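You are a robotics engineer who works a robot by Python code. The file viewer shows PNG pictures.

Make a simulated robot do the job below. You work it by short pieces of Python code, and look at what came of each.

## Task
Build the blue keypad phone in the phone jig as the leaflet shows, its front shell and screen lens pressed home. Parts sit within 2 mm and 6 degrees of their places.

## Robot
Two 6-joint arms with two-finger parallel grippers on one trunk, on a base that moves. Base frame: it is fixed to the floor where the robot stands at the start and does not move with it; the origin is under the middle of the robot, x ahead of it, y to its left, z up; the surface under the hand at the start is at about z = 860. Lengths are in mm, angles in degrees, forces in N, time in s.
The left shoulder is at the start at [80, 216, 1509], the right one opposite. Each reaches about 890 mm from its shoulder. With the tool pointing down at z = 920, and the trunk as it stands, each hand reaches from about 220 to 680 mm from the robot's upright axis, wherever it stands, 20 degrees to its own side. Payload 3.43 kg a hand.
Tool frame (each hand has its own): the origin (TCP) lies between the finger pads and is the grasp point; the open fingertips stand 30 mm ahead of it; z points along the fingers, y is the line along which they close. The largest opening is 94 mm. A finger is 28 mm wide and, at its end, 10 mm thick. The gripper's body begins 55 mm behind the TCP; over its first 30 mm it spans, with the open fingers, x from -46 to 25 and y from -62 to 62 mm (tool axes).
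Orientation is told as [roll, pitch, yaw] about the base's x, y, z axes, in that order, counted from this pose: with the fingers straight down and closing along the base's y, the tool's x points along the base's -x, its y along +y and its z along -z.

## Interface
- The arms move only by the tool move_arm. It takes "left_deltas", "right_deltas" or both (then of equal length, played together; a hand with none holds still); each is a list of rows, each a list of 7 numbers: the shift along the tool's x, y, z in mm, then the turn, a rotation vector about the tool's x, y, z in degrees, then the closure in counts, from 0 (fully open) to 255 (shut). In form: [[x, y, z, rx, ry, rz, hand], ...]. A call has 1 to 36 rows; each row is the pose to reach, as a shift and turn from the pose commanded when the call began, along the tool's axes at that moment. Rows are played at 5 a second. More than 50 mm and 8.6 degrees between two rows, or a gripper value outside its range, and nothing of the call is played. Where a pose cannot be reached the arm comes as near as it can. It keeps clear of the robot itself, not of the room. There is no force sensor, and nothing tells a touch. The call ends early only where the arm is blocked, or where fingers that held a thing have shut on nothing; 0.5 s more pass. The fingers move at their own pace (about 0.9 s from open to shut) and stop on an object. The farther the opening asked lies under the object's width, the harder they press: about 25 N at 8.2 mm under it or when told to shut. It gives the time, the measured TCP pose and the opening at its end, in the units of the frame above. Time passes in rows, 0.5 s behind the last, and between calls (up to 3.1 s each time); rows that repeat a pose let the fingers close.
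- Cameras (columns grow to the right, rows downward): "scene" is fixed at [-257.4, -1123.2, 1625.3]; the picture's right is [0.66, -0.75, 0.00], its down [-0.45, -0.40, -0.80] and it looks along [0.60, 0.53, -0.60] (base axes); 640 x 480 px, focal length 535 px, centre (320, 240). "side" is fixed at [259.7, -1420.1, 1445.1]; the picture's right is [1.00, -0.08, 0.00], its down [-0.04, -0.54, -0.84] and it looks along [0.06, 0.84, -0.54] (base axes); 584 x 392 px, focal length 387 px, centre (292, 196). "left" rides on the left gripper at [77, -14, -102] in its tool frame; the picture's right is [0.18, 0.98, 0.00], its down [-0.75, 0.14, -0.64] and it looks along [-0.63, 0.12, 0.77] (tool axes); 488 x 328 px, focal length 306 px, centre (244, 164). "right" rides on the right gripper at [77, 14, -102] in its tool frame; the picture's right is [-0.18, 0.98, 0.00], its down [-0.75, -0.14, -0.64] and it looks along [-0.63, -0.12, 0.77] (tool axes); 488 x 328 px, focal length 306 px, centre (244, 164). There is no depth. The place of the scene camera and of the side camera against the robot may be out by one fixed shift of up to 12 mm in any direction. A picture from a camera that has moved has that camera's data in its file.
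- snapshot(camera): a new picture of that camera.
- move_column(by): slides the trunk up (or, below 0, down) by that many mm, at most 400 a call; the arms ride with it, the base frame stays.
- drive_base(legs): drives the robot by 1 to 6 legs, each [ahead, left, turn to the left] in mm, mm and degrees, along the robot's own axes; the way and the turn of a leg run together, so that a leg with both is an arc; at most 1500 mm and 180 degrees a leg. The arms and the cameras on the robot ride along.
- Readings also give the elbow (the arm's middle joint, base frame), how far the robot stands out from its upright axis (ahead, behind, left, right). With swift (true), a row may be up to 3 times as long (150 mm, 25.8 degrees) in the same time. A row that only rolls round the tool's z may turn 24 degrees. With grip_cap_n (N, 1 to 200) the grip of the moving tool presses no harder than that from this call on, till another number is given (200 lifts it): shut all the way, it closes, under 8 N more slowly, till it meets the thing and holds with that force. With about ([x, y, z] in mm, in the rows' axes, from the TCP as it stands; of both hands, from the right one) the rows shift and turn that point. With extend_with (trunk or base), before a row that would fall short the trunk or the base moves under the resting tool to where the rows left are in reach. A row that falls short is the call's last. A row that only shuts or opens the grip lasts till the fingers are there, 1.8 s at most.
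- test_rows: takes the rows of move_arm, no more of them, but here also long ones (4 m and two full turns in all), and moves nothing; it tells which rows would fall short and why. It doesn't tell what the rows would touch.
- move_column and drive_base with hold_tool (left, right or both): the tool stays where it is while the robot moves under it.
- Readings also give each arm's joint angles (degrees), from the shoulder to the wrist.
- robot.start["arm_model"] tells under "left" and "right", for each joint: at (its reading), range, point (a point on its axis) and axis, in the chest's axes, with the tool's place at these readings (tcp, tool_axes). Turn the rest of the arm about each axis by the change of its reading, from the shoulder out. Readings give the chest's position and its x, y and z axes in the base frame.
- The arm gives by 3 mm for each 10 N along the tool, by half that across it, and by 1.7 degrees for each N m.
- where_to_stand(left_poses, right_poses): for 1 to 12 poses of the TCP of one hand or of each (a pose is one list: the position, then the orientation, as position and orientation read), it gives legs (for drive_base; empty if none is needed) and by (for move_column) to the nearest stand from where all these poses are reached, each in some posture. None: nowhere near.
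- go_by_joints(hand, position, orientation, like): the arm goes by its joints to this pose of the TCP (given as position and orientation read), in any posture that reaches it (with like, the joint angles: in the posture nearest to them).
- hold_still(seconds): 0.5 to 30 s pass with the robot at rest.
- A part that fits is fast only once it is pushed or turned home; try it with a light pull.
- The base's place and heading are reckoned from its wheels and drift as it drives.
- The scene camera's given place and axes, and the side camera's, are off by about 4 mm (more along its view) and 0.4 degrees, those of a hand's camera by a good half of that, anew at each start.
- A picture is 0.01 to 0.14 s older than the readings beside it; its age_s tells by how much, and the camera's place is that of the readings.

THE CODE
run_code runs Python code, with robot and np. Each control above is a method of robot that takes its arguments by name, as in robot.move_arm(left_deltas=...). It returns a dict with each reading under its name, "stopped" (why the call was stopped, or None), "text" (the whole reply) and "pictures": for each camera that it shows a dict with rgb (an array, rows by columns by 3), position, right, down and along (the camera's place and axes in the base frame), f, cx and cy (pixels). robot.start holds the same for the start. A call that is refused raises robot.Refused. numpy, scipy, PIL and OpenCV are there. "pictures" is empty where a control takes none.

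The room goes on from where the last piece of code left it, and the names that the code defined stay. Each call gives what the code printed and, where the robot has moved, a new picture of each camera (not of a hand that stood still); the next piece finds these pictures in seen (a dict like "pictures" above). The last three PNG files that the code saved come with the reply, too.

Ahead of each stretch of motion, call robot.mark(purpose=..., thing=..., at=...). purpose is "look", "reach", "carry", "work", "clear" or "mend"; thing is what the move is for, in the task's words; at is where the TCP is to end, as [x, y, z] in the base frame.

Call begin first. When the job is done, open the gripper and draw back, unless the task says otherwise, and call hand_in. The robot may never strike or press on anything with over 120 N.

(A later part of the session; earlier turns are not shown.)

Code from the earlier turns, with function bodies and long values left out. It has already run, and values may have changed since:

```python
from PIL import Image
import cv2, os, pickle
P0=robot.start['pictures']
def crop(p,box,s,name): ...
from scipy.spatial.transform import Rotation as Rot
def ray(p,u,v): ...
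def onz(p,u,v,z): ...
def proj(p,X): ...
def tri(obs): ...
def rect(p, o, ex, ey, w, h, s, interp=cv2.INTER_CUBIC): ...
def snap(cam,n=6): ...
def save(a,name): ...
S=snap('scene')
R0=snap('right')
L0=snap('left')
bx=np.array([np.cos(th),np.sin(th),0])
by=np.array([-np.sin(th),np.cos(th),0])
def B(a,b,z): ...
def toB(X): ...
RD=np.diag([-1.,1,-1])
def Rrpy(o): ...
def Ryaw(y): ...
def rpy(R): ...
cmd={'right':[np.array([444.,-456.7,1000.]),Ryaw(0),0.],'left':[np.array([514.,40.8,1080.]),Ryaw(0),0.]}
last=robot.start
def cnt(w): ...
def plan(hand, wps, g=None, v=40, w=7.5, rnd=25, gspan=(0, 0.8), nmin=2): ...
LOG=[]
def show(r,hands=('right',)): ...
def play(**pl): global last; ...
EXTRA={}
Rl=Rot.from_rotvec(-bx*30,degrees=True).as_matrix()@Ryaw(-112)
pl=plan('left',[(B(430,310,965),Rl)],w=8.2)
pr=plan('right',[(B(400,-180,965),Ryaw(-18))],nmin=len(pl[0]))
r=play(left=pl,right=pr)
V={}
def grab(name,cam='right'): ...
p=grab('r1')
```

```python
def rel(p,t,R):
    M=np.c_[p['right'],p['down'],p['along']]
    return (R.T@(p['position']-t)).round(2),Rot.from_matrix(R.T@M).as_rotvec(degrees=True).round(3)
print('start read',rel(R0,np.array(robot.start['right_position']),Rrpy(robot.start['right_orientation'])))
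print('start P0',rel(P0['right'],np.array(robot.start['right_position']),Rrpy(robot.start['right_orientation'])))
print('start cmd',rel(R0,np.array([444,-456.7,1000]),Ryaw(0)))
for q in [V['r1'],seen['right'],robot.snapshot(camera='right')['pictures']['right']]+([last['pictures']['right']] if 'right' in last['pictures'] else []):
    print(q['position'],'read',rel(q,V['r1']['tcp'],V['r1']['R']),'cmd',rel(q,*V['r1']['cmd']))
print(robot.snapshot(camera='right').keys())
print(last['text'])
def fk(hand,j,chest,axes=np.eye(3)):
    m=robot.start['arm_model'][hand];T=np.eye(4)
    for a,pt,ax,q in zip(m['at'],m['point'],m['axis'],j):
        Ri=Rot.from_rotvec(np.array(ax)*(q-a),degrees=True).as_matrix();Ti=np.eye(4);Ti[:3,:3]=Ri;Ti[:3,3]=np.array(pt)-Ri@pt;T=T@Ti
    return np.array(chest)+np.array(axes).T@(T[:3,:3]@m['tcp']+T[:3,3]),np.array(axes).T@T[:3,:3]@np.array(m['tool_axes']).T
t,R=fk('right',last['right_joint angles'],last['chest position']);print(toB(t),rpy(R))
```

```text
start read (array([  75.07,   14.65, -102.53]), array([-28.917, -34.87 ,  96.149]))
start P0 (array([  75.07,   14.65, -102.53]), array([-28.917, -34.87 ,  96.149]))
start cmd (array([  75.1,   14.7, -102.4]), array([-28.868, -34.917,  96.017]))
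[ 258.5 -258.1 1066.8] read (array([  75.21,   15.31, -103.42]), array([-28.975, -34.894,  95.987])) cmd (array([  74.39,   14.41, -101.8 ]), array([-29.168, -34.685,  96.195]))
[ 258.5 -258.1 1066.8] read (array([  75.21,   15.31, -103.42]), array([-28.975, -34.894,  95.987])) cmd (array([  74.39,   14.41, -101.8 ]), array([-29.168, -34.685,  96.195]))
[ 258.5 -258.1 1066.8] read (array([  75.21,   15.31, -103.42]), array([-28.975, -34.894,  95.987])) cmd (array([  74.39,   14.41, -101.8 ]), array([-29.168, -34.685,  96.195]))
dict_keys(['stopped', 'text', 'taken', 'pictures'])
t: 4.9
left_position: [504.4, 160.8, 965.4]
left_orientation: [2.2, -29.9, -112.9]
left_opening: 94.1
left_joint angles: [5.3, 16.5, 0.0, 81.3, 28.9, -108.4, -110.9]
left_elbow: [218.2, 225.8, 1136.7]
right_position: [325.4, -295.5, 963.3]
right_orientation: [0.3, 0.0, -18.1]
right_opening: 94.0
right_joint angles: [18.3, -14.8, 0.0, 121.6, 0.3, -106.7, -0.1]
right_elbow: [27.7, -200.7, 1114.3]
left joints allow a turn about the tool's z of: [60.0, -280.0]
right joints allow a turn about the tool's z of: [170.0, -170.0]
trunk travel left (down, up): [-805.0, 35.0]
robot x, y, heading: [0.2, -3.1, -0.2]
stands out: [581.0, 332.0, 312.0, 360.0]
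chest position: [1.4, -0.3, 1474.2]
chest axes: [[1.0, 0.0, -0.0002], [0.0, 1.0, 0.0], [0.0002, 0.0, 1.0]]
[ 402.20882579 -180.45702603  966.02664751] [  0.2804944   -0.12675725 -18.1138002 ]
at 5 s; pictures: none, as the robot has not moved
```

```python
grab('l1','left')
r=play(right=plan('right',[(B(400,-10,965),None)]))
p=grab('r2');crop(p,(0,0,488,328),3,'a.png')
print(rel(p,p['tcp'],p['R']),rel(p,*p['cmd']))
```

```text
right t 6.6 B [401.71  -9.53 965.9 ] cmdB [400. -10. 965.] ori [-0.1, 0.0, -18.1] cmd [  0.   0. -18.] open 94.0 j [-15.3, -6.5, 0.0, 114.3, -0.1, -107.8, 33.3] chest z 1474.2 stopped None
(array([  76.19,   14.69, -103.03]), array([-29.136, -34.831,  95.968])) (array([  74.46,   15.47, -103.9 ]), array([-29.041, -34.946,  96.024]))
at 7 s; pictures: scene, right, side, a.png
```

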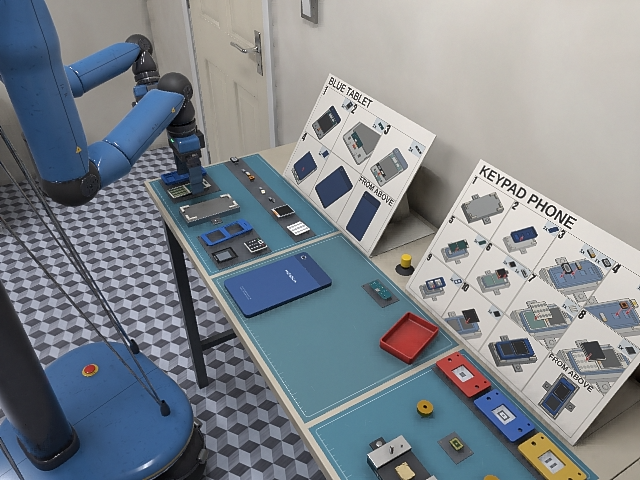

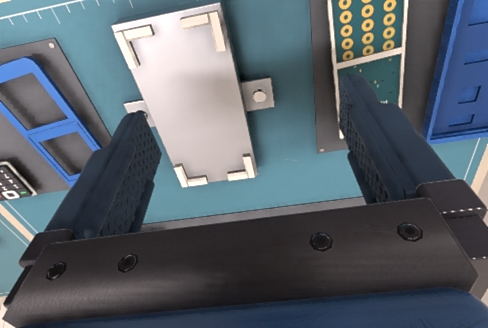

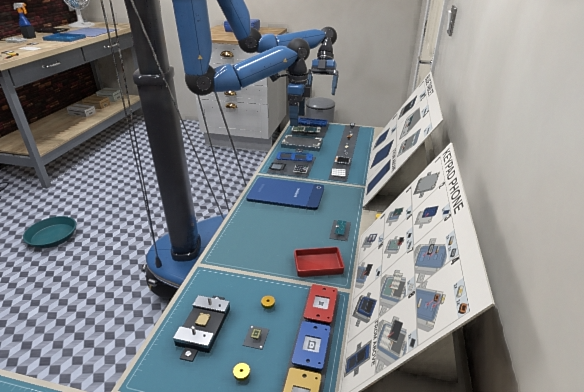

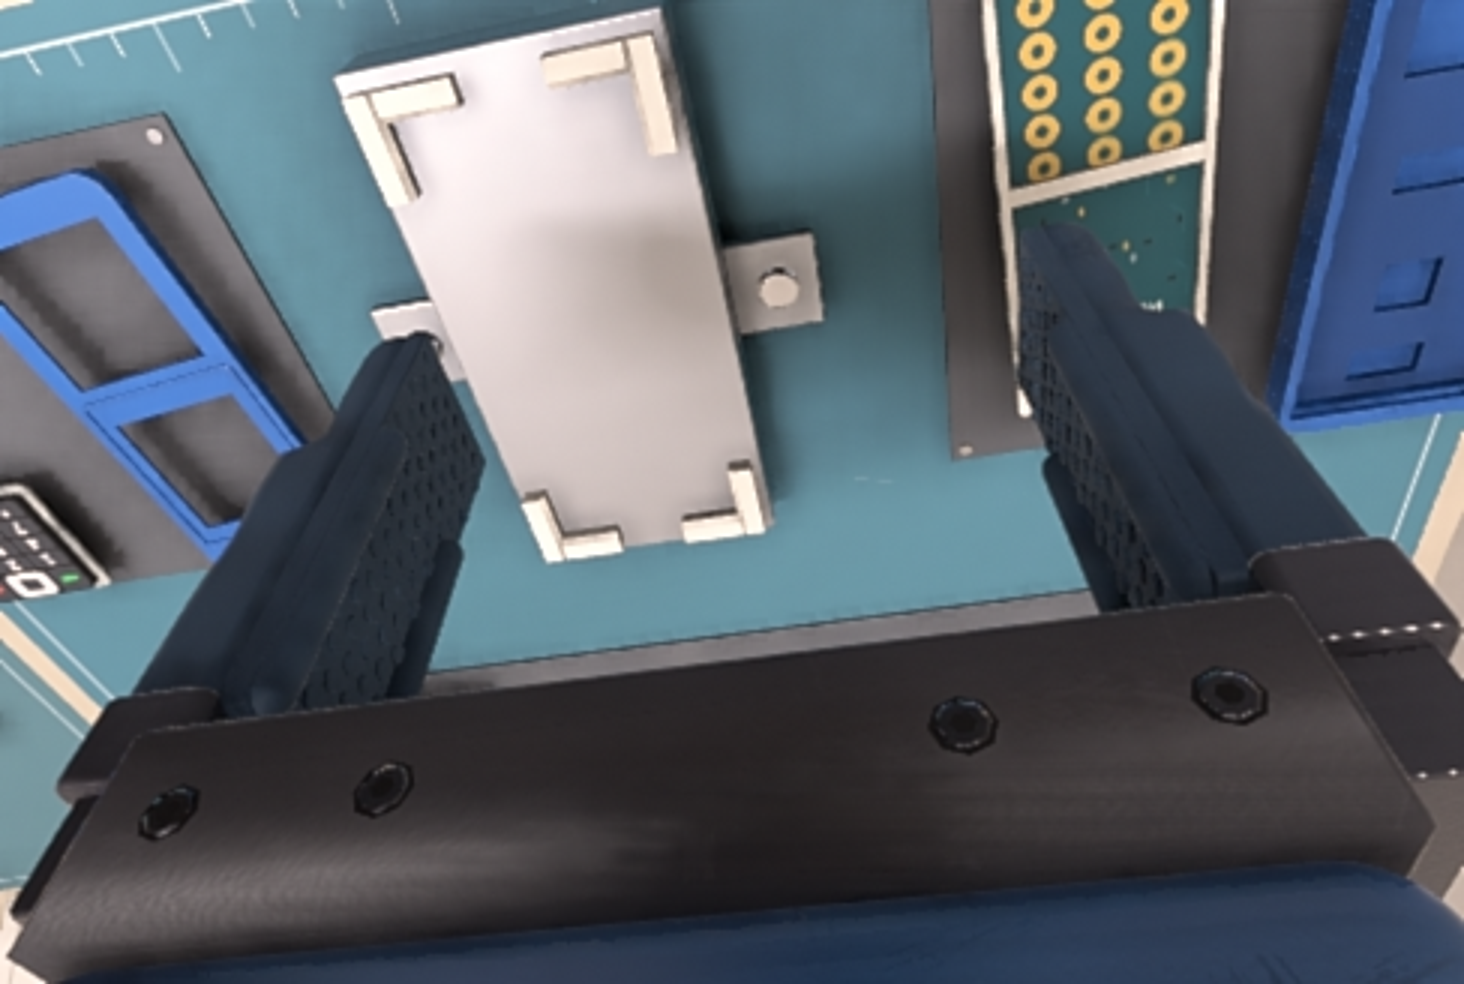

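```python
r=play(right=plan('right',[(B(405,150,955),None)],g=cnt(70)))
p=grab('r3');crop(p,(0,0,488,328),3,'a.png')
print(rel(p,p['tcp'],p['R']),rel(p,*p['cmd']))
```

```text
right t 8.5 B [406.1  149.09 955.8 ] cmdB [405. 150. 955.] ori [-0.1, 0.0, -18.1] cmd [  0.   0. -18.] open 70.2 j [-33.5, 10.8, 0.0, 92.3, -0.1, -103.2, 51.5] chest z 1474.2 stopped None
(array([  76.28,   15.61, -101.73]), array([-29.023, -34.918,  96.027])) (array([  75.15,   15.01, -102.5 ]), array([-28.928, -35.034,  96.084]))
at 8 s; pictures: scene, right, side, a.png
```

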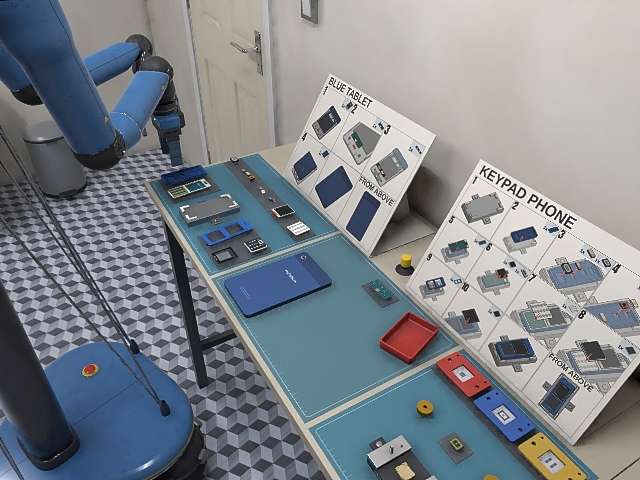

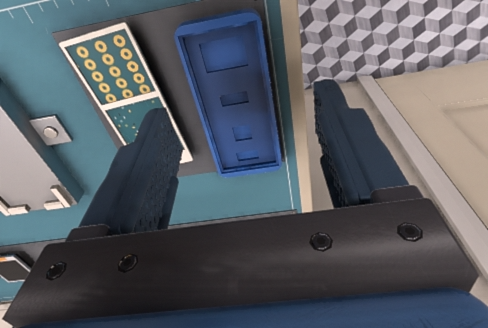

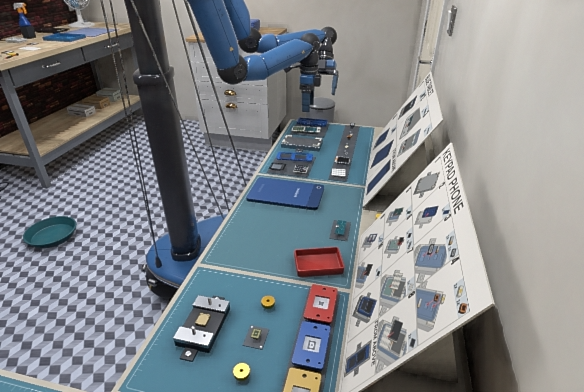

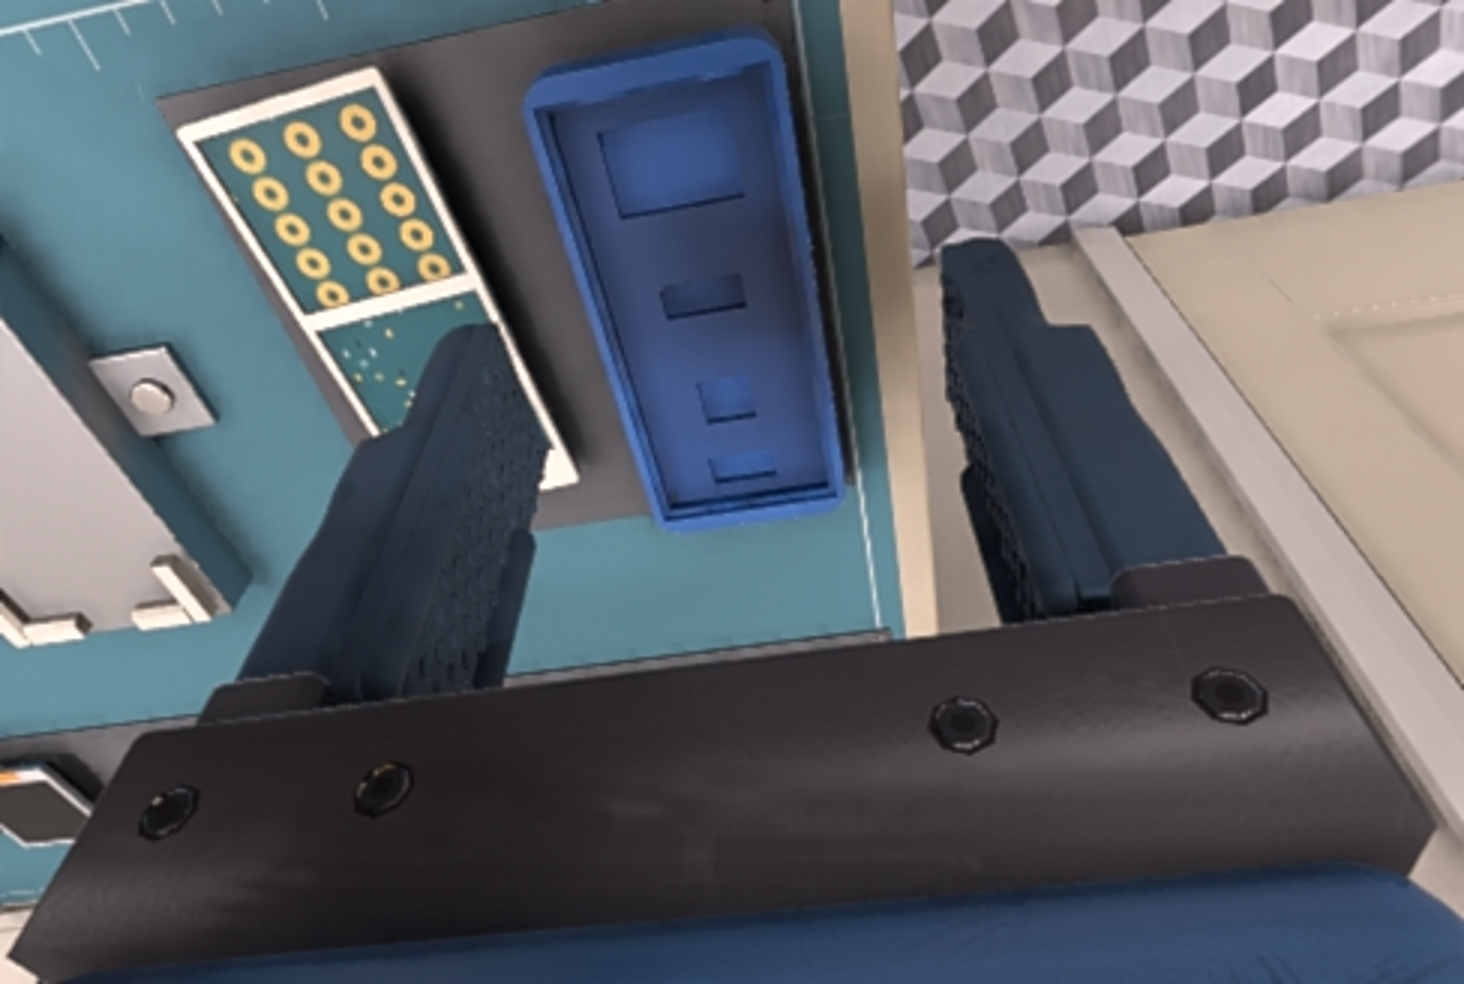

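```python
from PIL import ImageDraw
def zoom(p,box,s,gam=1.0,step=10,pts=None):
    a=255*(np.clip(p['rgb'],0,255)/255)**gam
    im=Image.fromarray(a.astype(np.uint8)).crop(box);im=im.resize((int(im.width*s),int(im.height*s)),Image.BICUBIC)
    d=ImageDraw.Draw(im)
    for u in range(-(-box[0]//step)*step,box[2],step):
        d.text(((u-box[0])*s+2,0),str(u),fill=(255,255,0))
        for v in range(-(-box[1]//step)*step,box[3],step):
            x,y=(u-box[0])*s,(v-box[1])*s;d.line([x-2,y,x+2,y],fill=(255,255,0));d.line([x,y-2,x,y+2],fill=(255,255,0))
    for v in range(-(-box[1]//step)*step,box[3],step): d.text((0,(v-box[1])*s+2),str(v),fill=(255,255,0))
    if pts is not None:
        for L in pts:
            L=(np.atleast_2d(L)-box[:2])*s
            if len(L)==1: x,y=L[0];d.ellipse([x-3,y-3,x+3,y+3],outline=(255,0,0))
            else: d.line([tuple(q) for q in L],fill=(255,0,0))
    return im
def hcat(ims,name):
    W=sum(i.width for i in ims)+5*len(ims);H=max(i.height for i in ims);o=Image.new('RGB',(W,H));x=0
    for i in ims:o.paste(i,(x,0));x+=i.width+5
    o.save(name)
hcat([zoom(R0,(115,100,175,195),10,.6),zoom(V['r3'],(135,100,195,195),10,.6)],'a.png')
hcat([zoom(V['r1'],(325,65,385,165),10,.6),zoom(V['r3'],(300,65,360,165),10,.6)],'b.png')
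grab('l3','left');zoom(V['l3'],(130,90,350,245),6,.7,20).save('c.png')
```

```text
at 8 s; pictures: a.png, b.png, c.png
```

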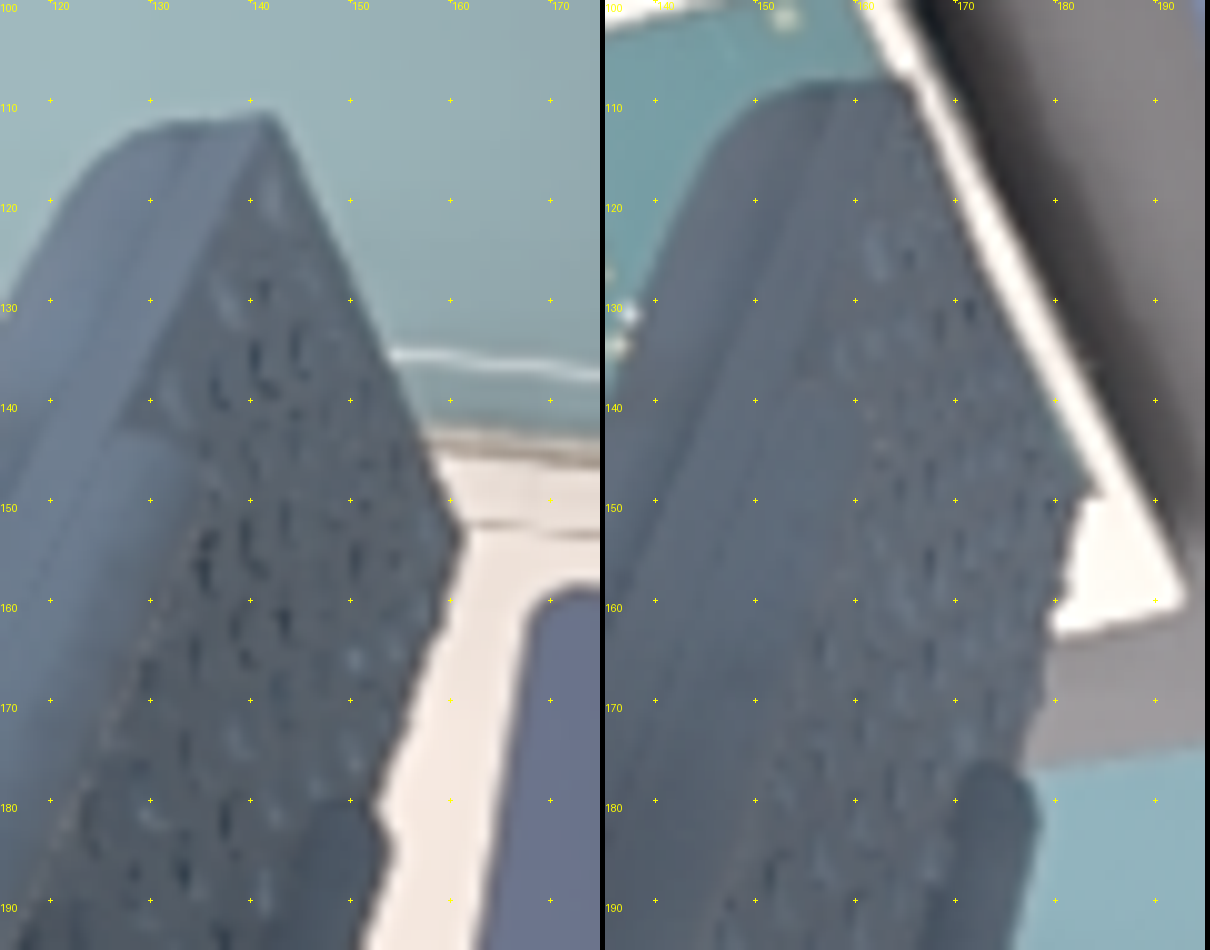

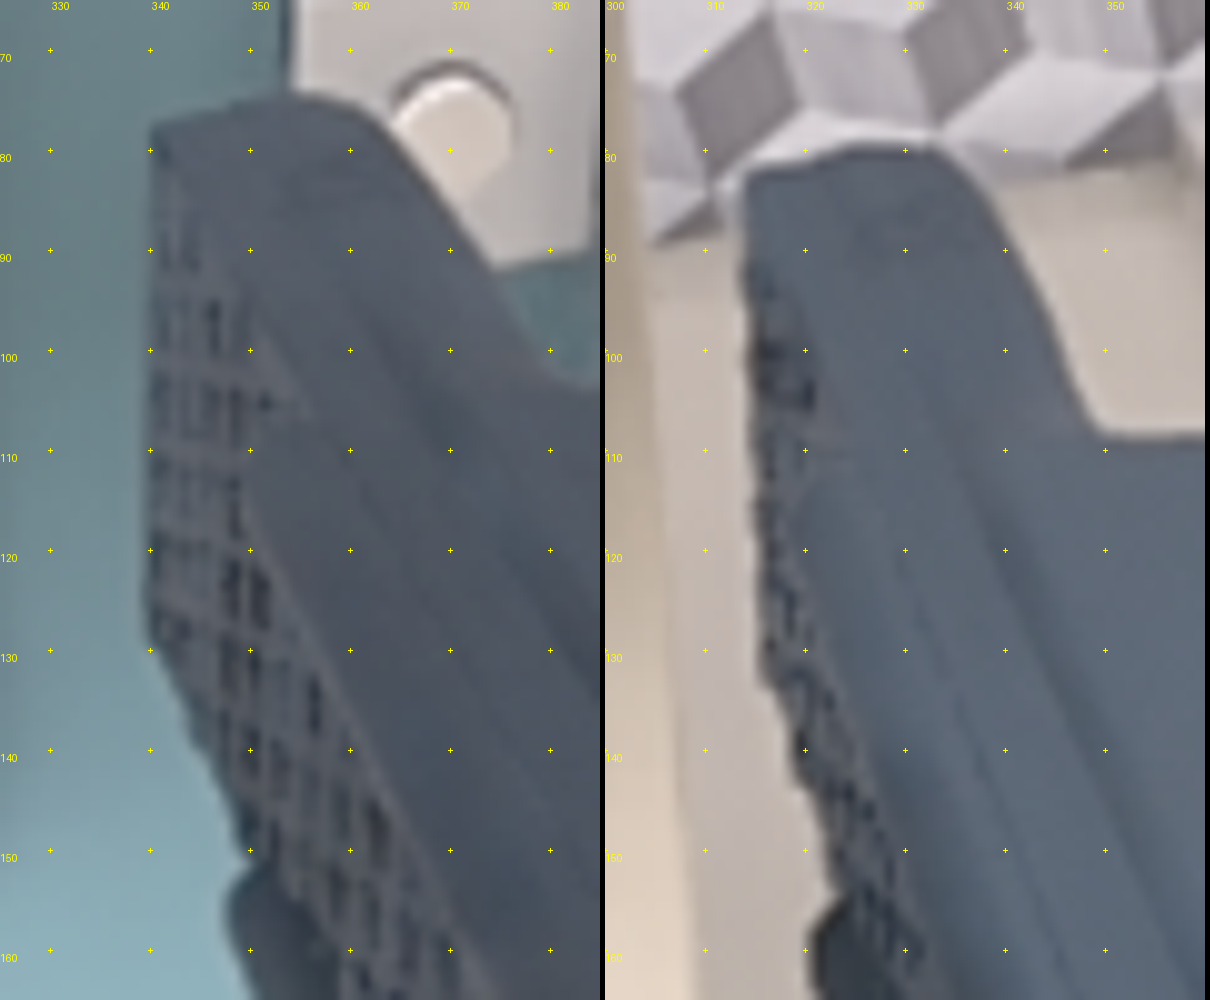

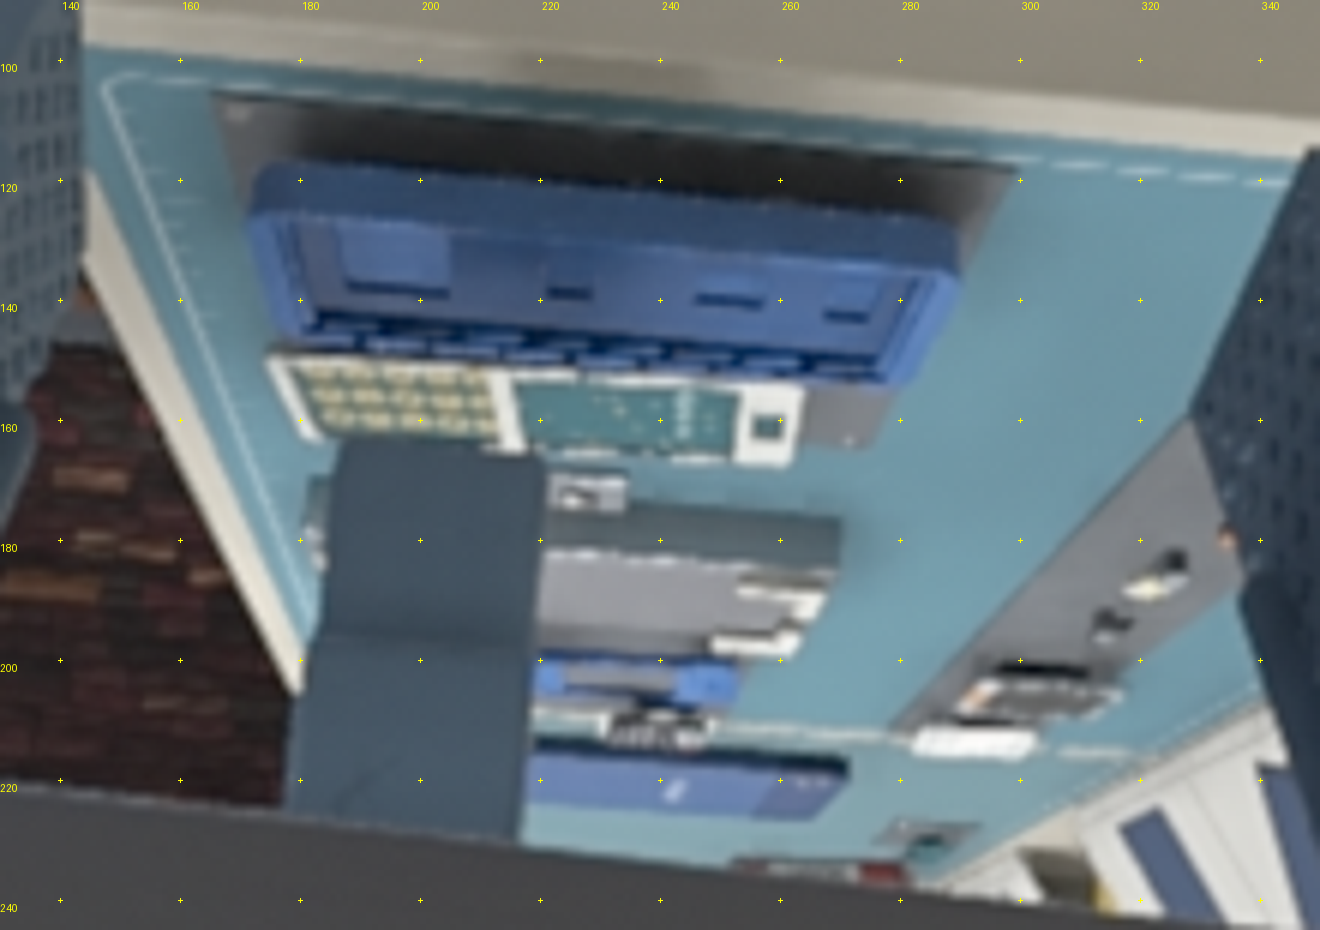

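```python
from scipy.optimize import least_squares
F=306.2
Rc0=Rot.from_rotvec([-29.02,-34.885,96.055],degrees=True).as_matrix()
fobs=[(1,-47,142.3,111.0),(-1,-47,161.8,153.3),(1,47,340.0,77.3),(-1,47,339.2,127.3),(1,-35.1,165.2,107.3),(1,35.1,313.5,82.0),(-1,35.1,315.3,131.5)]
def pj(Rc,tc,X):
    Y=(np.asarray(X,float)-tc)@Rc;return np.stack([244+F*Y[...,0]/Y[...,2],164+F*Y[...,1]/Y[...,2]],-1)
def res(x):
    Rc=Rot.from_rotvec(x[3:6],degrees=True).as_matrix()@Rc0
    return np.r_[np.concatenate([(pj(Rc,x[:3],[s*x[6],y+np.sign(y)*x[7],30])-[u,v])/.35 for s,y,u,v in fobs]),x[3:6]/.25,x[7]/.2]
o=least_squares(res,[75,15,-102,0,0,0,13,0]);print(o.x.round(2),o.fun.round(1),np.sqrt(np.diag(np.linalg.inv(o.jac.T@o.jac))).round(2))
def top(p,a0,a1,b0,b1,z,s,gam=1.0,step=10,pts=None):
    A=rect(p,B(a1,b1,z),-by,-bx,b1-b0,a1-a0,s)
    im=Image.fromarray((255*(np.clip(A,0,255)/255)**gam).astype(np.uint8));d=ImageDraw.Draw(im)
    for b in np.arange(np.ceil(b0/step)*step,b1,step):
        d.text(((b1-b)*s+2,0),'%g'%b,fill=(255,255,0))
        for a in np.arange(np.ceil(a0/step)*step,a1,step):
            x,y=(b1-b)*s,(a1-a)*s;d.line([x-2,y,x+2,y],fill=(255,255,0));d.line([x,y-2,x,y+2],fill=(255,255,0))
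    for a in np.arange(np.ceil(a0/step)*step,a1,step): d.text((0,(a1-a)*s+2),'%g'%a,fill=(255,255,0))
    if pts is not None:
        for L in pts:
            L=np.atleast_2d(L)
            if L.shape[1]==3: L=np.array([toB(onz(p,*proj(p,B(*q)),z)) for q in L])
            Q=[((b1-q[1])*s,(a1-q[0])*s) for q in L]
            if len(Q)==1: x,y=Q[0];d.ellipse([x-3,y-3,x+3,y+3],outline=(255,0,0))
            else: d.line(Q,fill=(255,0,0))
    return im
top(V['r1'],340,520,-290,40,862,4).save('a.png')
top(V['r2'],340,520,-200,200,862,3.6).save('b.png')
top(V['r3'],340,570,-80,210,862,4).save('c.png')
```

```text
[ 7.9020e+01  1.5700e+01 -1.0027e+02  1.9000e-01 -5.0000e-02 -9.0000e-02
  1.3490e+01  7.0000e-02] [-0.5 -0.3 -0.2  1.7  0.2  0.7  0.1  0.2  0.8 -0.9 -0.6  0.2  0.2 -1.6
  0.8 -0.2 -0.3  0.4] [0.67 0.63 0.69 0.2  0.24 0.13 0.1  0.18]
at 8 s; pictures: a.png, b.png, c.png
```

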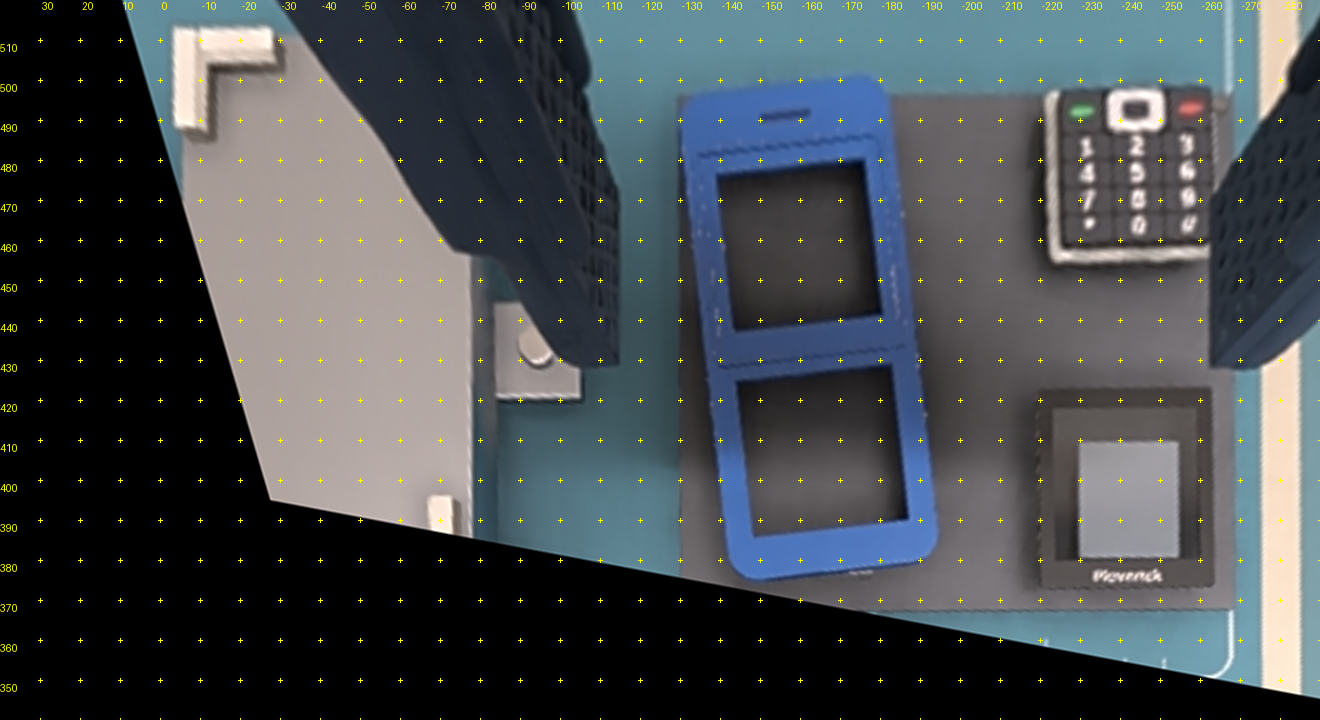

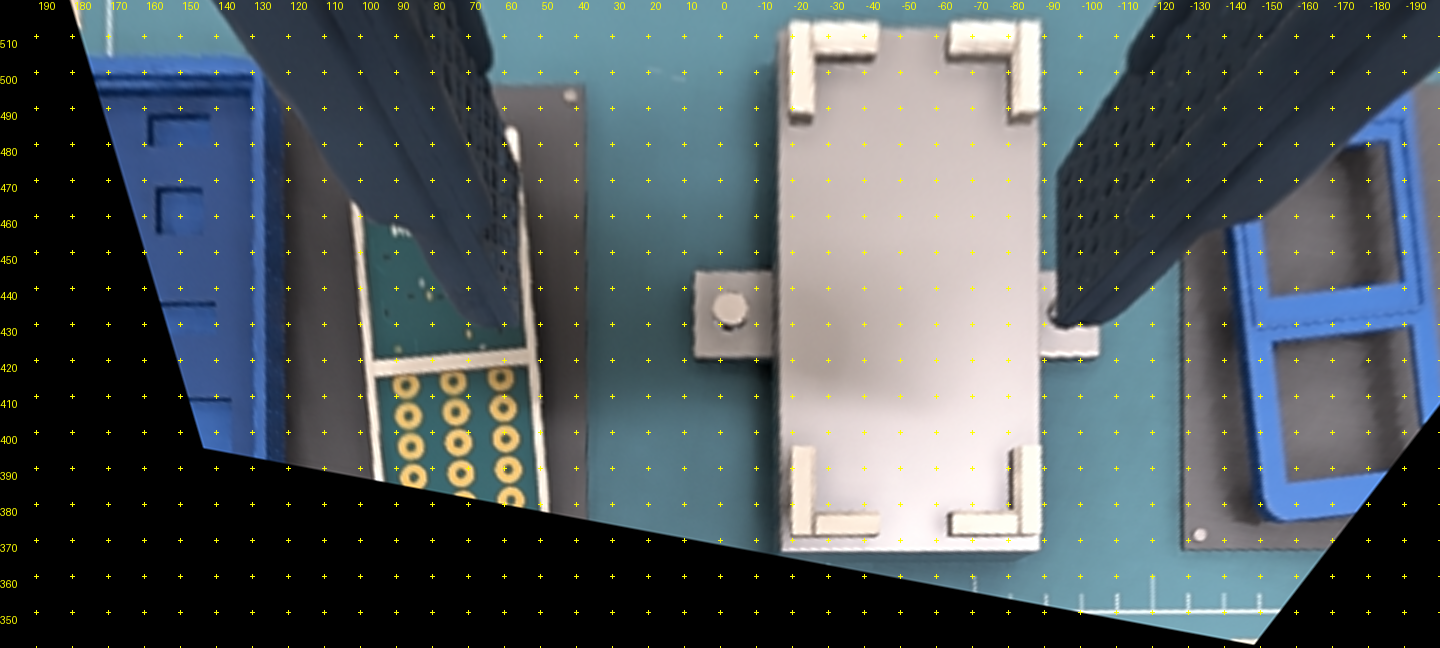

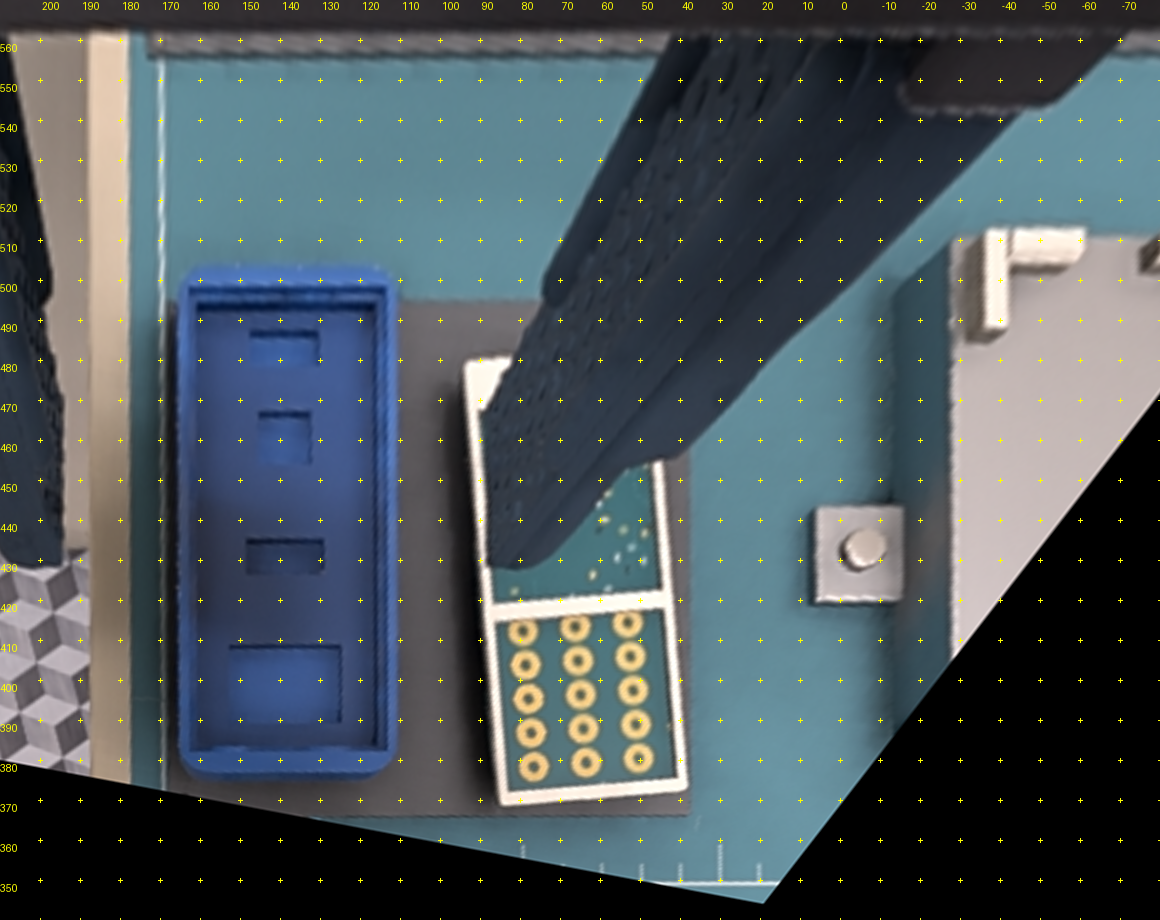

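```python
TC=o.x[:3].copy();RC=Rot.from_rotvec(o.x[3:6],degrees=True).as_matrix()@Rc0
TG=np.array([75.3,15.0,-102.65])
def setpose(p,t,R):
    p['t']=np.array(t,float);p['Rt']=R
    M=R@RC;p['position']=p['t']+R@TC;p['right'],p['down'],p['along']=M[:,0],M[:,1],M[:,2]
def prior(p,wc=1.0):
    if 'given' not in p: p['given']=(np.array(p['position']),Rot.from_matrix(np.c_[p['right'],p['down'],p['along']]).as_matrix())
    Rg=p['given'][1]@Rc0.T
    R=Rot.from_matrix([Rg,p['R'],p['cmd'][1]]).mean([1,1,.5*wc]).as_matrix()
    tg=p['given'][0]-R@TG
    t=(tg+p['tcp']+wc*p['cmd'][0])/(2+wc)
    p['prior']=(t,R);setpose(p,t,R)
R0.update(tcp=np.array(robot.start['right_position']),R=Rrpy(robot.start['right_orientation']),cmd=[np.array([444,-456.7,1000.]),Ryaw(0)],open=94.);V['r0']=R0
for k in ['r0','r1','r2','r3']: prior(V[k]);print(k,toB(V[k]['t']).round(2),rpy(V[k]['Rt']).round(2))
def patch(p,X,h,s=5): return rect(p,B(X[0]+h,X[1]+h,X[2]),-by,-bx,2*h,2*h,s).astype(np.float32)
def match(pa,pb,X,h=5,sr=4,s=5):
    T=patch(pa,X,h,s);I=patch(pb,X,h+sr,s)
    c=cv2.matchTemplate(I,T,cv2.TM_CCOEFF_NORMED);_,m,_,(x,y)=cv2.minMaxLoc(c)
    dx=dy=0
    if 0<x<c.shape[1]-1 and 0<y<c.shape[0]-1:
        dx=.5*(c[y,x-1]-c[y,x+1])/(c[y,x-1]-2*c[y,x]+c[y,x+1]);dy=.5*(c[y-1,x]-c[y+1,x])/(c[y-1,x]-2*c[y,x]+c[y+1,x])
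    else: m=0
    Y=np.array([X[0]-((y+dy)/s-sr),X[1]-((x+dx)/s-sr),X[2]]);return Y,m
hcat([top(V['r2'],355,505,-95,0,878,7,.9),top(V['r3'],355,505,100,175,880,7,.6)],'a.png')
# ruler ticks
from scipy.signal import find_peaks
for k,b0,b1 in [('r2',-150,-65),('r3',15,85),('r1',-256,-235)]:
    A=rect(V[k],B(350.5,b1,859.7),-by,-bx,b1-b0,2,10).mean(2).mean(0)
    pk,_=find_peaks(A,prominence=12)
    out=[]
    for i in pk:
        if i<10 or i>len(A)-11: continue
        w=A[i-10:i+11]-(A[i-10]+A[i+10])/2;w=np.clip(w,0,None);out.append(b1-((np.arange(i-10,i+11)*w).sum()/w.sum()+.5)/10)
    print(k,np.round(out,2))
top(V['r2'],338,362,-160,-50,859.7,10).save('b.png')
```

```text
r0 [ 563.49 -297.25  999.88] [-0.09  0.03  0.04]
r1 [ 400.55 -180.25  964.13] [ 2.200e-01  1.000e-02 -1.806e+01]
r2 [400.86  -9.74 965.73] [ -0.05  -0.02 -18.04]
r3 [405.42 149.61 955.23] [-9.000e-02 -1.000e-02 -1.807e+01]
r2 [ -90.56 -100.43 -110.33 -120.25 -130.11 -140.02]
r3 [59.21 49.35 39.54 29.61 19.82]
r1 [-251.4]
at 8 s; pictures: a.png, b.png
```

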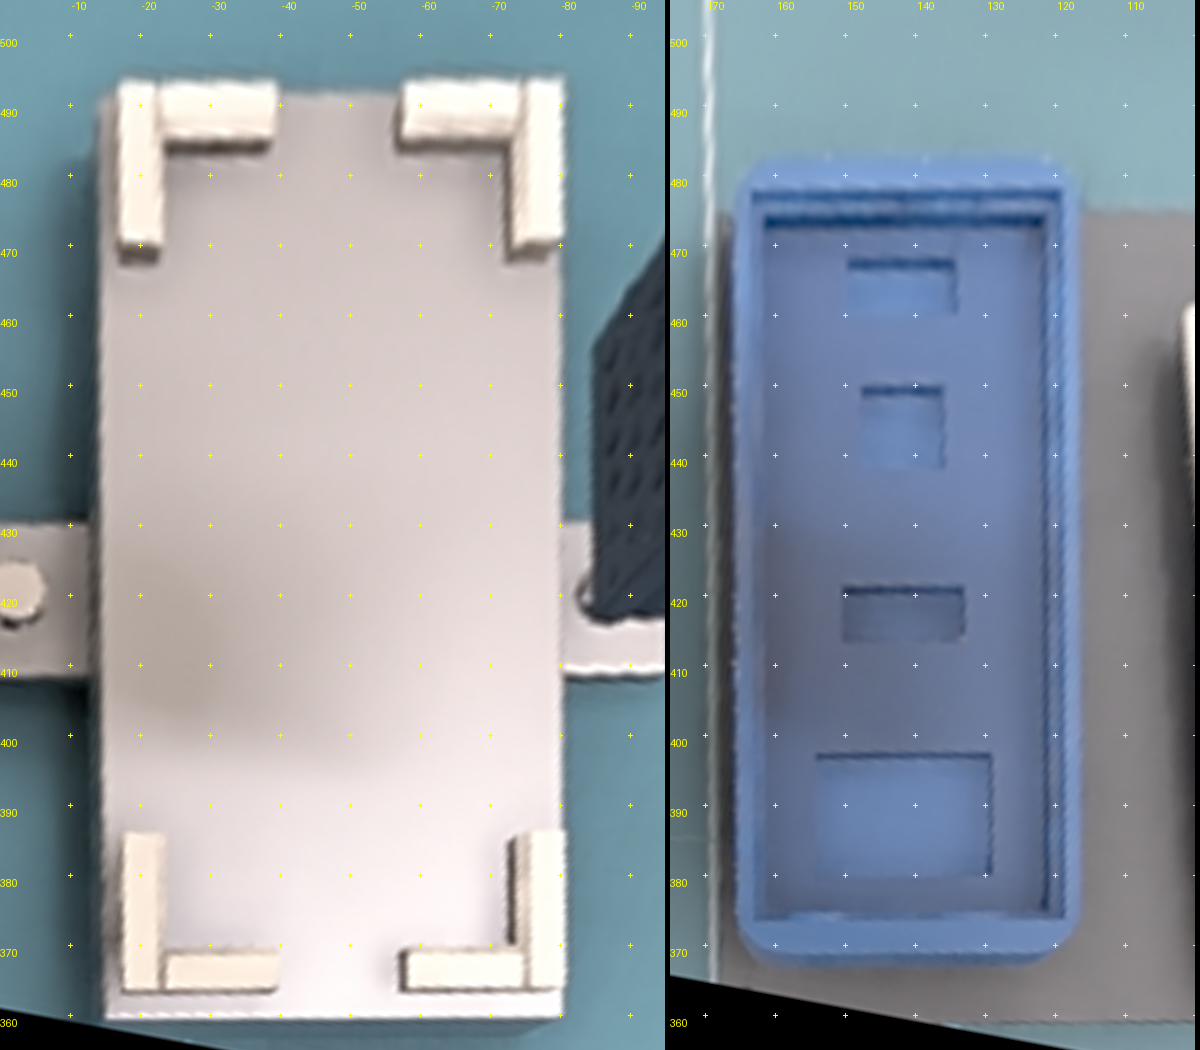

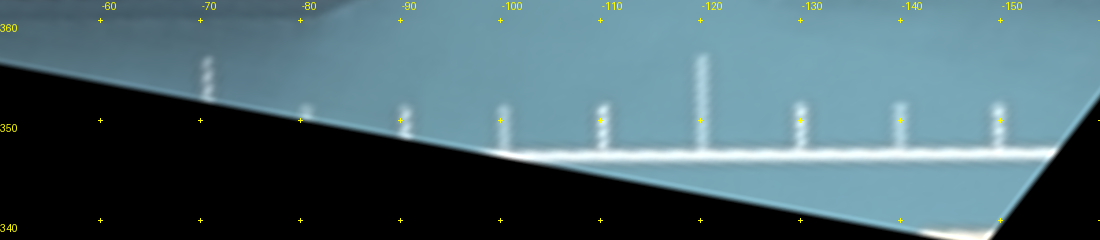

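```python
from scipy.ndimage import map_coordinates, gaussian_filter1d
MB=np.c_[bx,by,[0,0,1]]   # bench->base
def gmask(op):
    m=np.zeros((328,488),np.uint8)
    for sg in (1,-1):
        for (x,y1,z0,z1) in [(14.5,10,10,30),(15,17,-60,17),(18,32,-62,-42)]:
            X=np.array([[a,sg*(op/2+b),c] for a in (-x,x) for b in (0,y1) for c in (z0,z1)])
            cv2.fillConvexPoly(m,cv2.convexHull(pj(RC,TC,X).round().astype(np.int32)),1)
    cv2.fillPoly(m,[np.array([[0,300],[44,243],[430,196],[488,275],[488,328],[0,328]])],1)
    return cv2.dilate(m,np.ones((7,7),np.uint8))
PAR={}
def loc(P,n,x,y,dz=0):
    c,s=np.cos(np.radians(P[n+'.yaw'])),np.sin(np.radians(P[n+'.yaw']))
    return np.array([P[n+'.a']+c*x-s*y,P[n+'.b']+s*x+c*y,P[n+'.z']+dz])
def addobj(n,**k):
    for a,b in k.items(): PAR[n+'.'+a]=float(b)
SEG={}
def addrect(n,sub,x0,x1,y0,y1,dz=0,trim=2,kind='edge',sides='NSLR'):
    q=n+'.'+sub
    for k,v in zip(['S','N','R','L','dz'],[x0,x1,y0,y1,dz]): PAR[q+k]=float(v)
    for sd in sides:
        if sd in 'NS': f=lambda P,sd=sd:(loc(P,n,P[q+sd],P[q+'R']+trim,P[q+'dz']),loc(P,n,P[q+sd],P[q+'L']-trim,P[q+'dz']))
        else: f=lambda P,sd=sd:(loc(P,n,P[q+'S']+trim,P[q+sd],P[q+'dz']),loc(P,n,P[q+'N']-trim,P[q+sd],P[q+'dz']))
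        SEG[q+sd]=(f,kind)
def detect(p,sg,sr=2.0,P=None,thr=4,stepx=4,occl=()):
    P=P or PAR;f,kind=SEG[sg];A,C=f(P);n=max(3,int(np.linalg.norm(C-A)/2.0))
    X=(A+(C-A)*((np.arange(n)+.5)/n)[:,None])@MB.T
    ok=(X-p['position'])@p['along']>30;uv=proj(p,X);t=proj(p,X+(C-A)@MB.T*1e-4)-uv;t/=np.linalg.norm(t,axis=1)[:,None];nn=np.c_[-t[:,1],t[:,0]]
    ok&=(uv[:,0]>4)&(uv[:,0]<484)&(uv[:,1]>4)&(uv[:,1]<324)
    if 'mask' not in p:p['mask']=gmask(p['open'])
    ok[ok]=p['mask'][uv[ok,1].astype(int),uv[ok,0].astype(int)]==0
    if ok.sum()<2:return np.zeros((0,2))
    uv,t,nn=uv[ok],t[ok],nn[ok];d=np.arange(-sr-2,sr+2.01,.2)
    G=uv[:,None,None]+nn[:,None,None]*d[None,:,None,None]+t[:,None,None]*np.array([-1.5,-.5,.5,1.5])[None,None,:,None]-.5
    I=cv2.remap(np.ascontiguousarray(p['rgb'],np.float32),G[...,0].reshape(len(uv),-1).astype(np.float32),G[...,1].reshape(len(uv),-1).astype(np.float32),cv2.INTER_CUBIC).reshape(len(uv),len(d),4,3).mean(2)
    if kind=='edge': E=np.linalg.norm(gaussian_filter1d(I,2,axis=1,order=1),axis=2)*5
    elif kind=='ridge': E=-gaussian_filter1d(I.mean(2),4,axis=1,order=2)*50
    E[:,np.abs(d)>sr+.21]=-1e3;i=E.argmax(1);k=np.arange(len(i));e=E[k,i]
    good=(np.abs(d[i])<sr)&(e>thr)
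    off=d[i]+.2*.5*(E[k,i-1]-E[k,i+1])/(E[k,i-1]-2*e+E[k,i+1]-1e-9)
    return (uv+nn*off[:,None])[good]
def fit(vs,free,freeviews=(),srs=(3,2,1.2),handeye=False,pri=None,verbose=True,sig=(.45,.08)):
    # vs: {view:[segment names]}
    global RC,TC
    for sr in srs:
        obs=[(v,s,detect(V[v],s,sr)) for v,ss in vs.items() for s in ss];obs=[q for q in obs if len(q[2])>=3]
        x0=np.r_[[PAR[k] for k in free],np.concatenate([np.r_[V[v]['t']-V[v]['prior'][0],Rot.from_matrix(V[v]['Rt']@V[v]['prior'][1].T).as_rotvec(degrees=True)] for v in freeviews]+[[]])]
        if handeye:x0=np.r_[x0,HE]
        def unpack(x):
            P=dict(PAR);P.update(zip(free,x));po={v:(V[v]['t'],V[v]['Rt']) for v in vs}
            for i,v in enumerate(freeviews):
                y=x[len(free)+6*i:len(free)+6*i+6];po[v]=(V[v]['prior'][0]+y[:3],Rot.from_rotvec(y[3:],degrees=True).as_matrix()@V[v]['prior'][1])
            he=(x[-8:-5],Rot.from_rotvec(x[-5:-2],degrees=True).as_matrix()@Rc0) if handeye else (TC,RC)
            return P,po,he
        def er(x):
            P,po,(tc,rc)=unpack(x);out=[];cache={}
            for v,s,uv in obs:
                if s not in cache:cache[s]=np.array(SEG[s][0](P))@MB.T
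                t,R=po[v];Y=(cache[s]-t-R@tc)@(R@rc);l=np.array([Y[0,1]*Y[1,2]-Y[0,2]*Y[1,1],Y[0,2]*Y[1,0]-Y[0,0]*Y[1,2],Y[0,0]*Y[1,1]-Y[0,1]*Y[1,0]])
                out.append(((uv[:,0]-244)*l[0]+(uv[:,1]-164)*l[1]+F*l[2])/np.hypot(l[0],l[1]))
            return out
        def rs(x):
            out=[np.sign(e)*np.sqrt(np.log1p((e/.35)**2))*.35/np.sqrt(.2**2+len(e)*.12**2) for e in er(x)]
            y=x[len(free):len(free)+6*len(freeviews)].reshape(-1,6)
            out+=[(y[:,:3]/sig[0]).ravel(),(y[:,3:]/sig[1]).ravel(),(x[:len(free)]-x0[:len(free)])/10]
            if pri: out.append([(x[free.index(k)]-m)/s for k,(m,s) in pri.items()])
            if handeye: out.append(res(x[-8:]))
            return np.concatenate(out)
        o=least_squares(rs,x0,method='lm',max_nfev=40*len(x0))
        P,po,he=unpack(o.x);PAR.update(P)
        if handeye: HE[:]=o.x[-8:];TC,RC=he
        for v in vs:setpose(V[v],*po[v])
    sd=np.sqrt(np.diag(np.linalg.pinv(o.jac.T@o.jac)))
    if verbose:
        print(', '.join('%s %.2f(%.2f)'%(k,PAR[k],s) for k,s in zip(free,sd)))
        for i,v in enumerate(freeviews):print(v,toB(V[v]['t']).round(2),rpy(V[v]['Rt']).round(2),'vs cmd',(toB(V[v]['t'])-toB(V[v]['cmd'][0])).round(2),'sd',sd[len(free)+6*i:len(free)+6*i+3].round(2))
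        if handeye:print('HE',HE.round(2),sd[-8:].round(2))
        if verbose>1:print('; '.join('%s %s n%d %.2f~%.2f'%(v,s,len(e),np.median(e),np.median(np.abs(e-np.median(e)))) for (v,s,_),e in zip(obs,er(o.x))))
HE=o.x.copy()
def segs(*pre): return [s for s in SEG if s.startswith(pre)]
def lines(*pre): return [np.array(SEG[s][0](PAR)) for s in segs(*pre)]
def over(p,*pre): return [proj(p,(L[0]+(L[1]-L[0])*np.linspace(0,1,12)[:,None])@MB.T) for L in lines(*pre) if ((L@MB.T-p['position'])@p['along']>10).all()]
addobj('m',a=0,b=0,z=859,yaw=0)
addrect('m','tl',363.7,493,38,169,.6);addrect('m','tr',364,493,-268.5,-129,.6);addrect('m','st',552,608,-266,173,.6)
addrect('m','w',346.5,655,-267,169.7,0,12,'ridge')
PAR['m.tick']=-120.5
for k in range(-13,28): SEG['m.k%d'%k]=(lambda P,k=k:(loc(P,'m',P['m.wS']+1.5,P['m.tick']+10*k),loc(P,'m',P['m.wS']+(9.5 if k%5==0 else 4.7),P['m.tick']+10*k)),'ridge')
addobj('j',a=425.5,b=-47,z=878,yaw=0);addrect('j','p',-66,66,-33,33,0,2,sides='SLR')
vs={v:segs('m.','j.') for v in ['r0','r1','r2','r3']}
fr=['m.z','m.yaw','m.tick','j.z','j.yaw','j.pS','j.pL','j.pR']+['m.'+a+b for a in ['tl','tr','st','w'] for b in 'NSLR']
fit(vs,fr,list(vs),srs=(4,2.5,1.2),handeye=True,verbose=2)
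zoom(V['r2'],(0,0,488,240),3,1,50,over(V['r2'],'m.','j.')).save('a.png')
zoom(V['r0'],(0,0,488,240),3,1,50,over(V['r0'],'m.')).save('b.png')
```

```text
m.z 857.27(0.67), m.yaw 0.27(0.07), m.tick -123.37(0.58), j.z 872.54(0.66), j.yaw 0.22(0.12), j.pS -65.00(0.44), j.pL 31.59(0.28), j.pR -35.88(0.27), m.tlN 493.24(0.49), m.tlS 362.69(0.44), m.tlL 166.93(0.63), m.tlR 34.39(0.58), m.trN 493.81(0.50), m.trS 362.64(0.45), m.trL -130.82(0.57), m.trR -271.45(0.63), m.stN 606.55(0.61), m.stS 554.14(0.54), m.stL 173.00(10.00), m.stR -269.96(0.65), m.wN 659.31(0.70), m.wS 345.93(0.44), m.wL 167.63(0.64), m.wR -270.52(0.63)
r0 [ 563.61 -297.15  999.93] [-0.07  0.02  0.01] vs cmd [ 0.21 -0.01 -0.07] sd [0.37 0.37 0.44]
r1 [ 400.65 -179.96  964.35] [  0.24  -0.02 -18.07] vs cmd [ 0.65  0.04 -0.65] sd [0.29 0.29 0.33]
r2 [400.94 -10.2  965.51] [ -0.04   0.   -18.07] vs cmd [ 0.94 -0.2   0.51] sd [0.27 0.28 0.29]
r3 [405.12 149.69 955.17] [-1.000e-01  1.000e-02 -1.806e+01] vs cmd [ 0.12 -0.31  0.17] sd [0.34 0.33 0.31]
HE [ 7.8830e+01  1.5550e+01 -1.0036e+02  1.0000e-01  3.0000e-02 -5.0000e-02
  1.3480e+01  6.0000e-02] [0.42 0.22 0.6  0.06 0.09 0.07 0.1  0.18]
r0 m.stN n18 -0.01~0.38; r0 m.stS n79 -0.01~0.11; r0 m.stR n24 -0.01~0.04; r0 m.wN n39 -0.00~0.11; r0 m.wR n58 0.01~0.04; r1 m.trN n42 -0.02~0.19; r1 m.trS n29 0.00~0.04; r1 m.trL n51 0.14~0.15; r1 m.trR n30 -0.02~0.09; r1 m.stS n87 -0.01~0.08; r1 m.wR n37 -0.01~0.01; r1 j.pL n5 0.04~0.17; r1 j.pR n22 -0.02~0.04; r2 m.tlN n22 -0.10~0.08; r2 m.tlR n58 -0.13~0.21; r2 m.trN n23 0.01~0.26; r2 m.trS n18 -0.01~0.04; r2 m.trL n25 -0.08~0.02; r2 m.stS n110 0.02~0.07; r2 m.wS n21 -0.01~0.02; r2 m.wL n18 -0.00~0.01; r2 m.wR n20 0.03~0.01; r2 m.k-3 n3 -0.07~0.00; r2 m.k-2 n3 0.00~0.01; r2 m.k-1 n3 0.01~0.00; r2 m.k0 n3 0.05~0.00; r2 m.k1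 n3 0.06~0.00; r2 j.pS n30 -0.01~0.04; r2 j.pL n63 0.05~0.06; r2 j.pR n63 0.05~0.25; r3 m.tlN n39 -0.05~0.11; r3 m.tlS n26 0.01~0.03; r3 m.tlL n59 0.01~0.12; r3 m.tlR n32 0.10~0.06; r3 m.stS n24 -0.00~0.05; r3 m.wS n9 -0.00~0.01; r3 m.wL n91 -0.00~0.07; r3 m.k14 n3 -0.09~0.01; r3 m.k15 n3 0.10~0.01; r3 m.k16 n3 -0.05~0.02; r3 j.pL n44 -0.04~0.08
at 8 s; pictures: a.png, b.png
```

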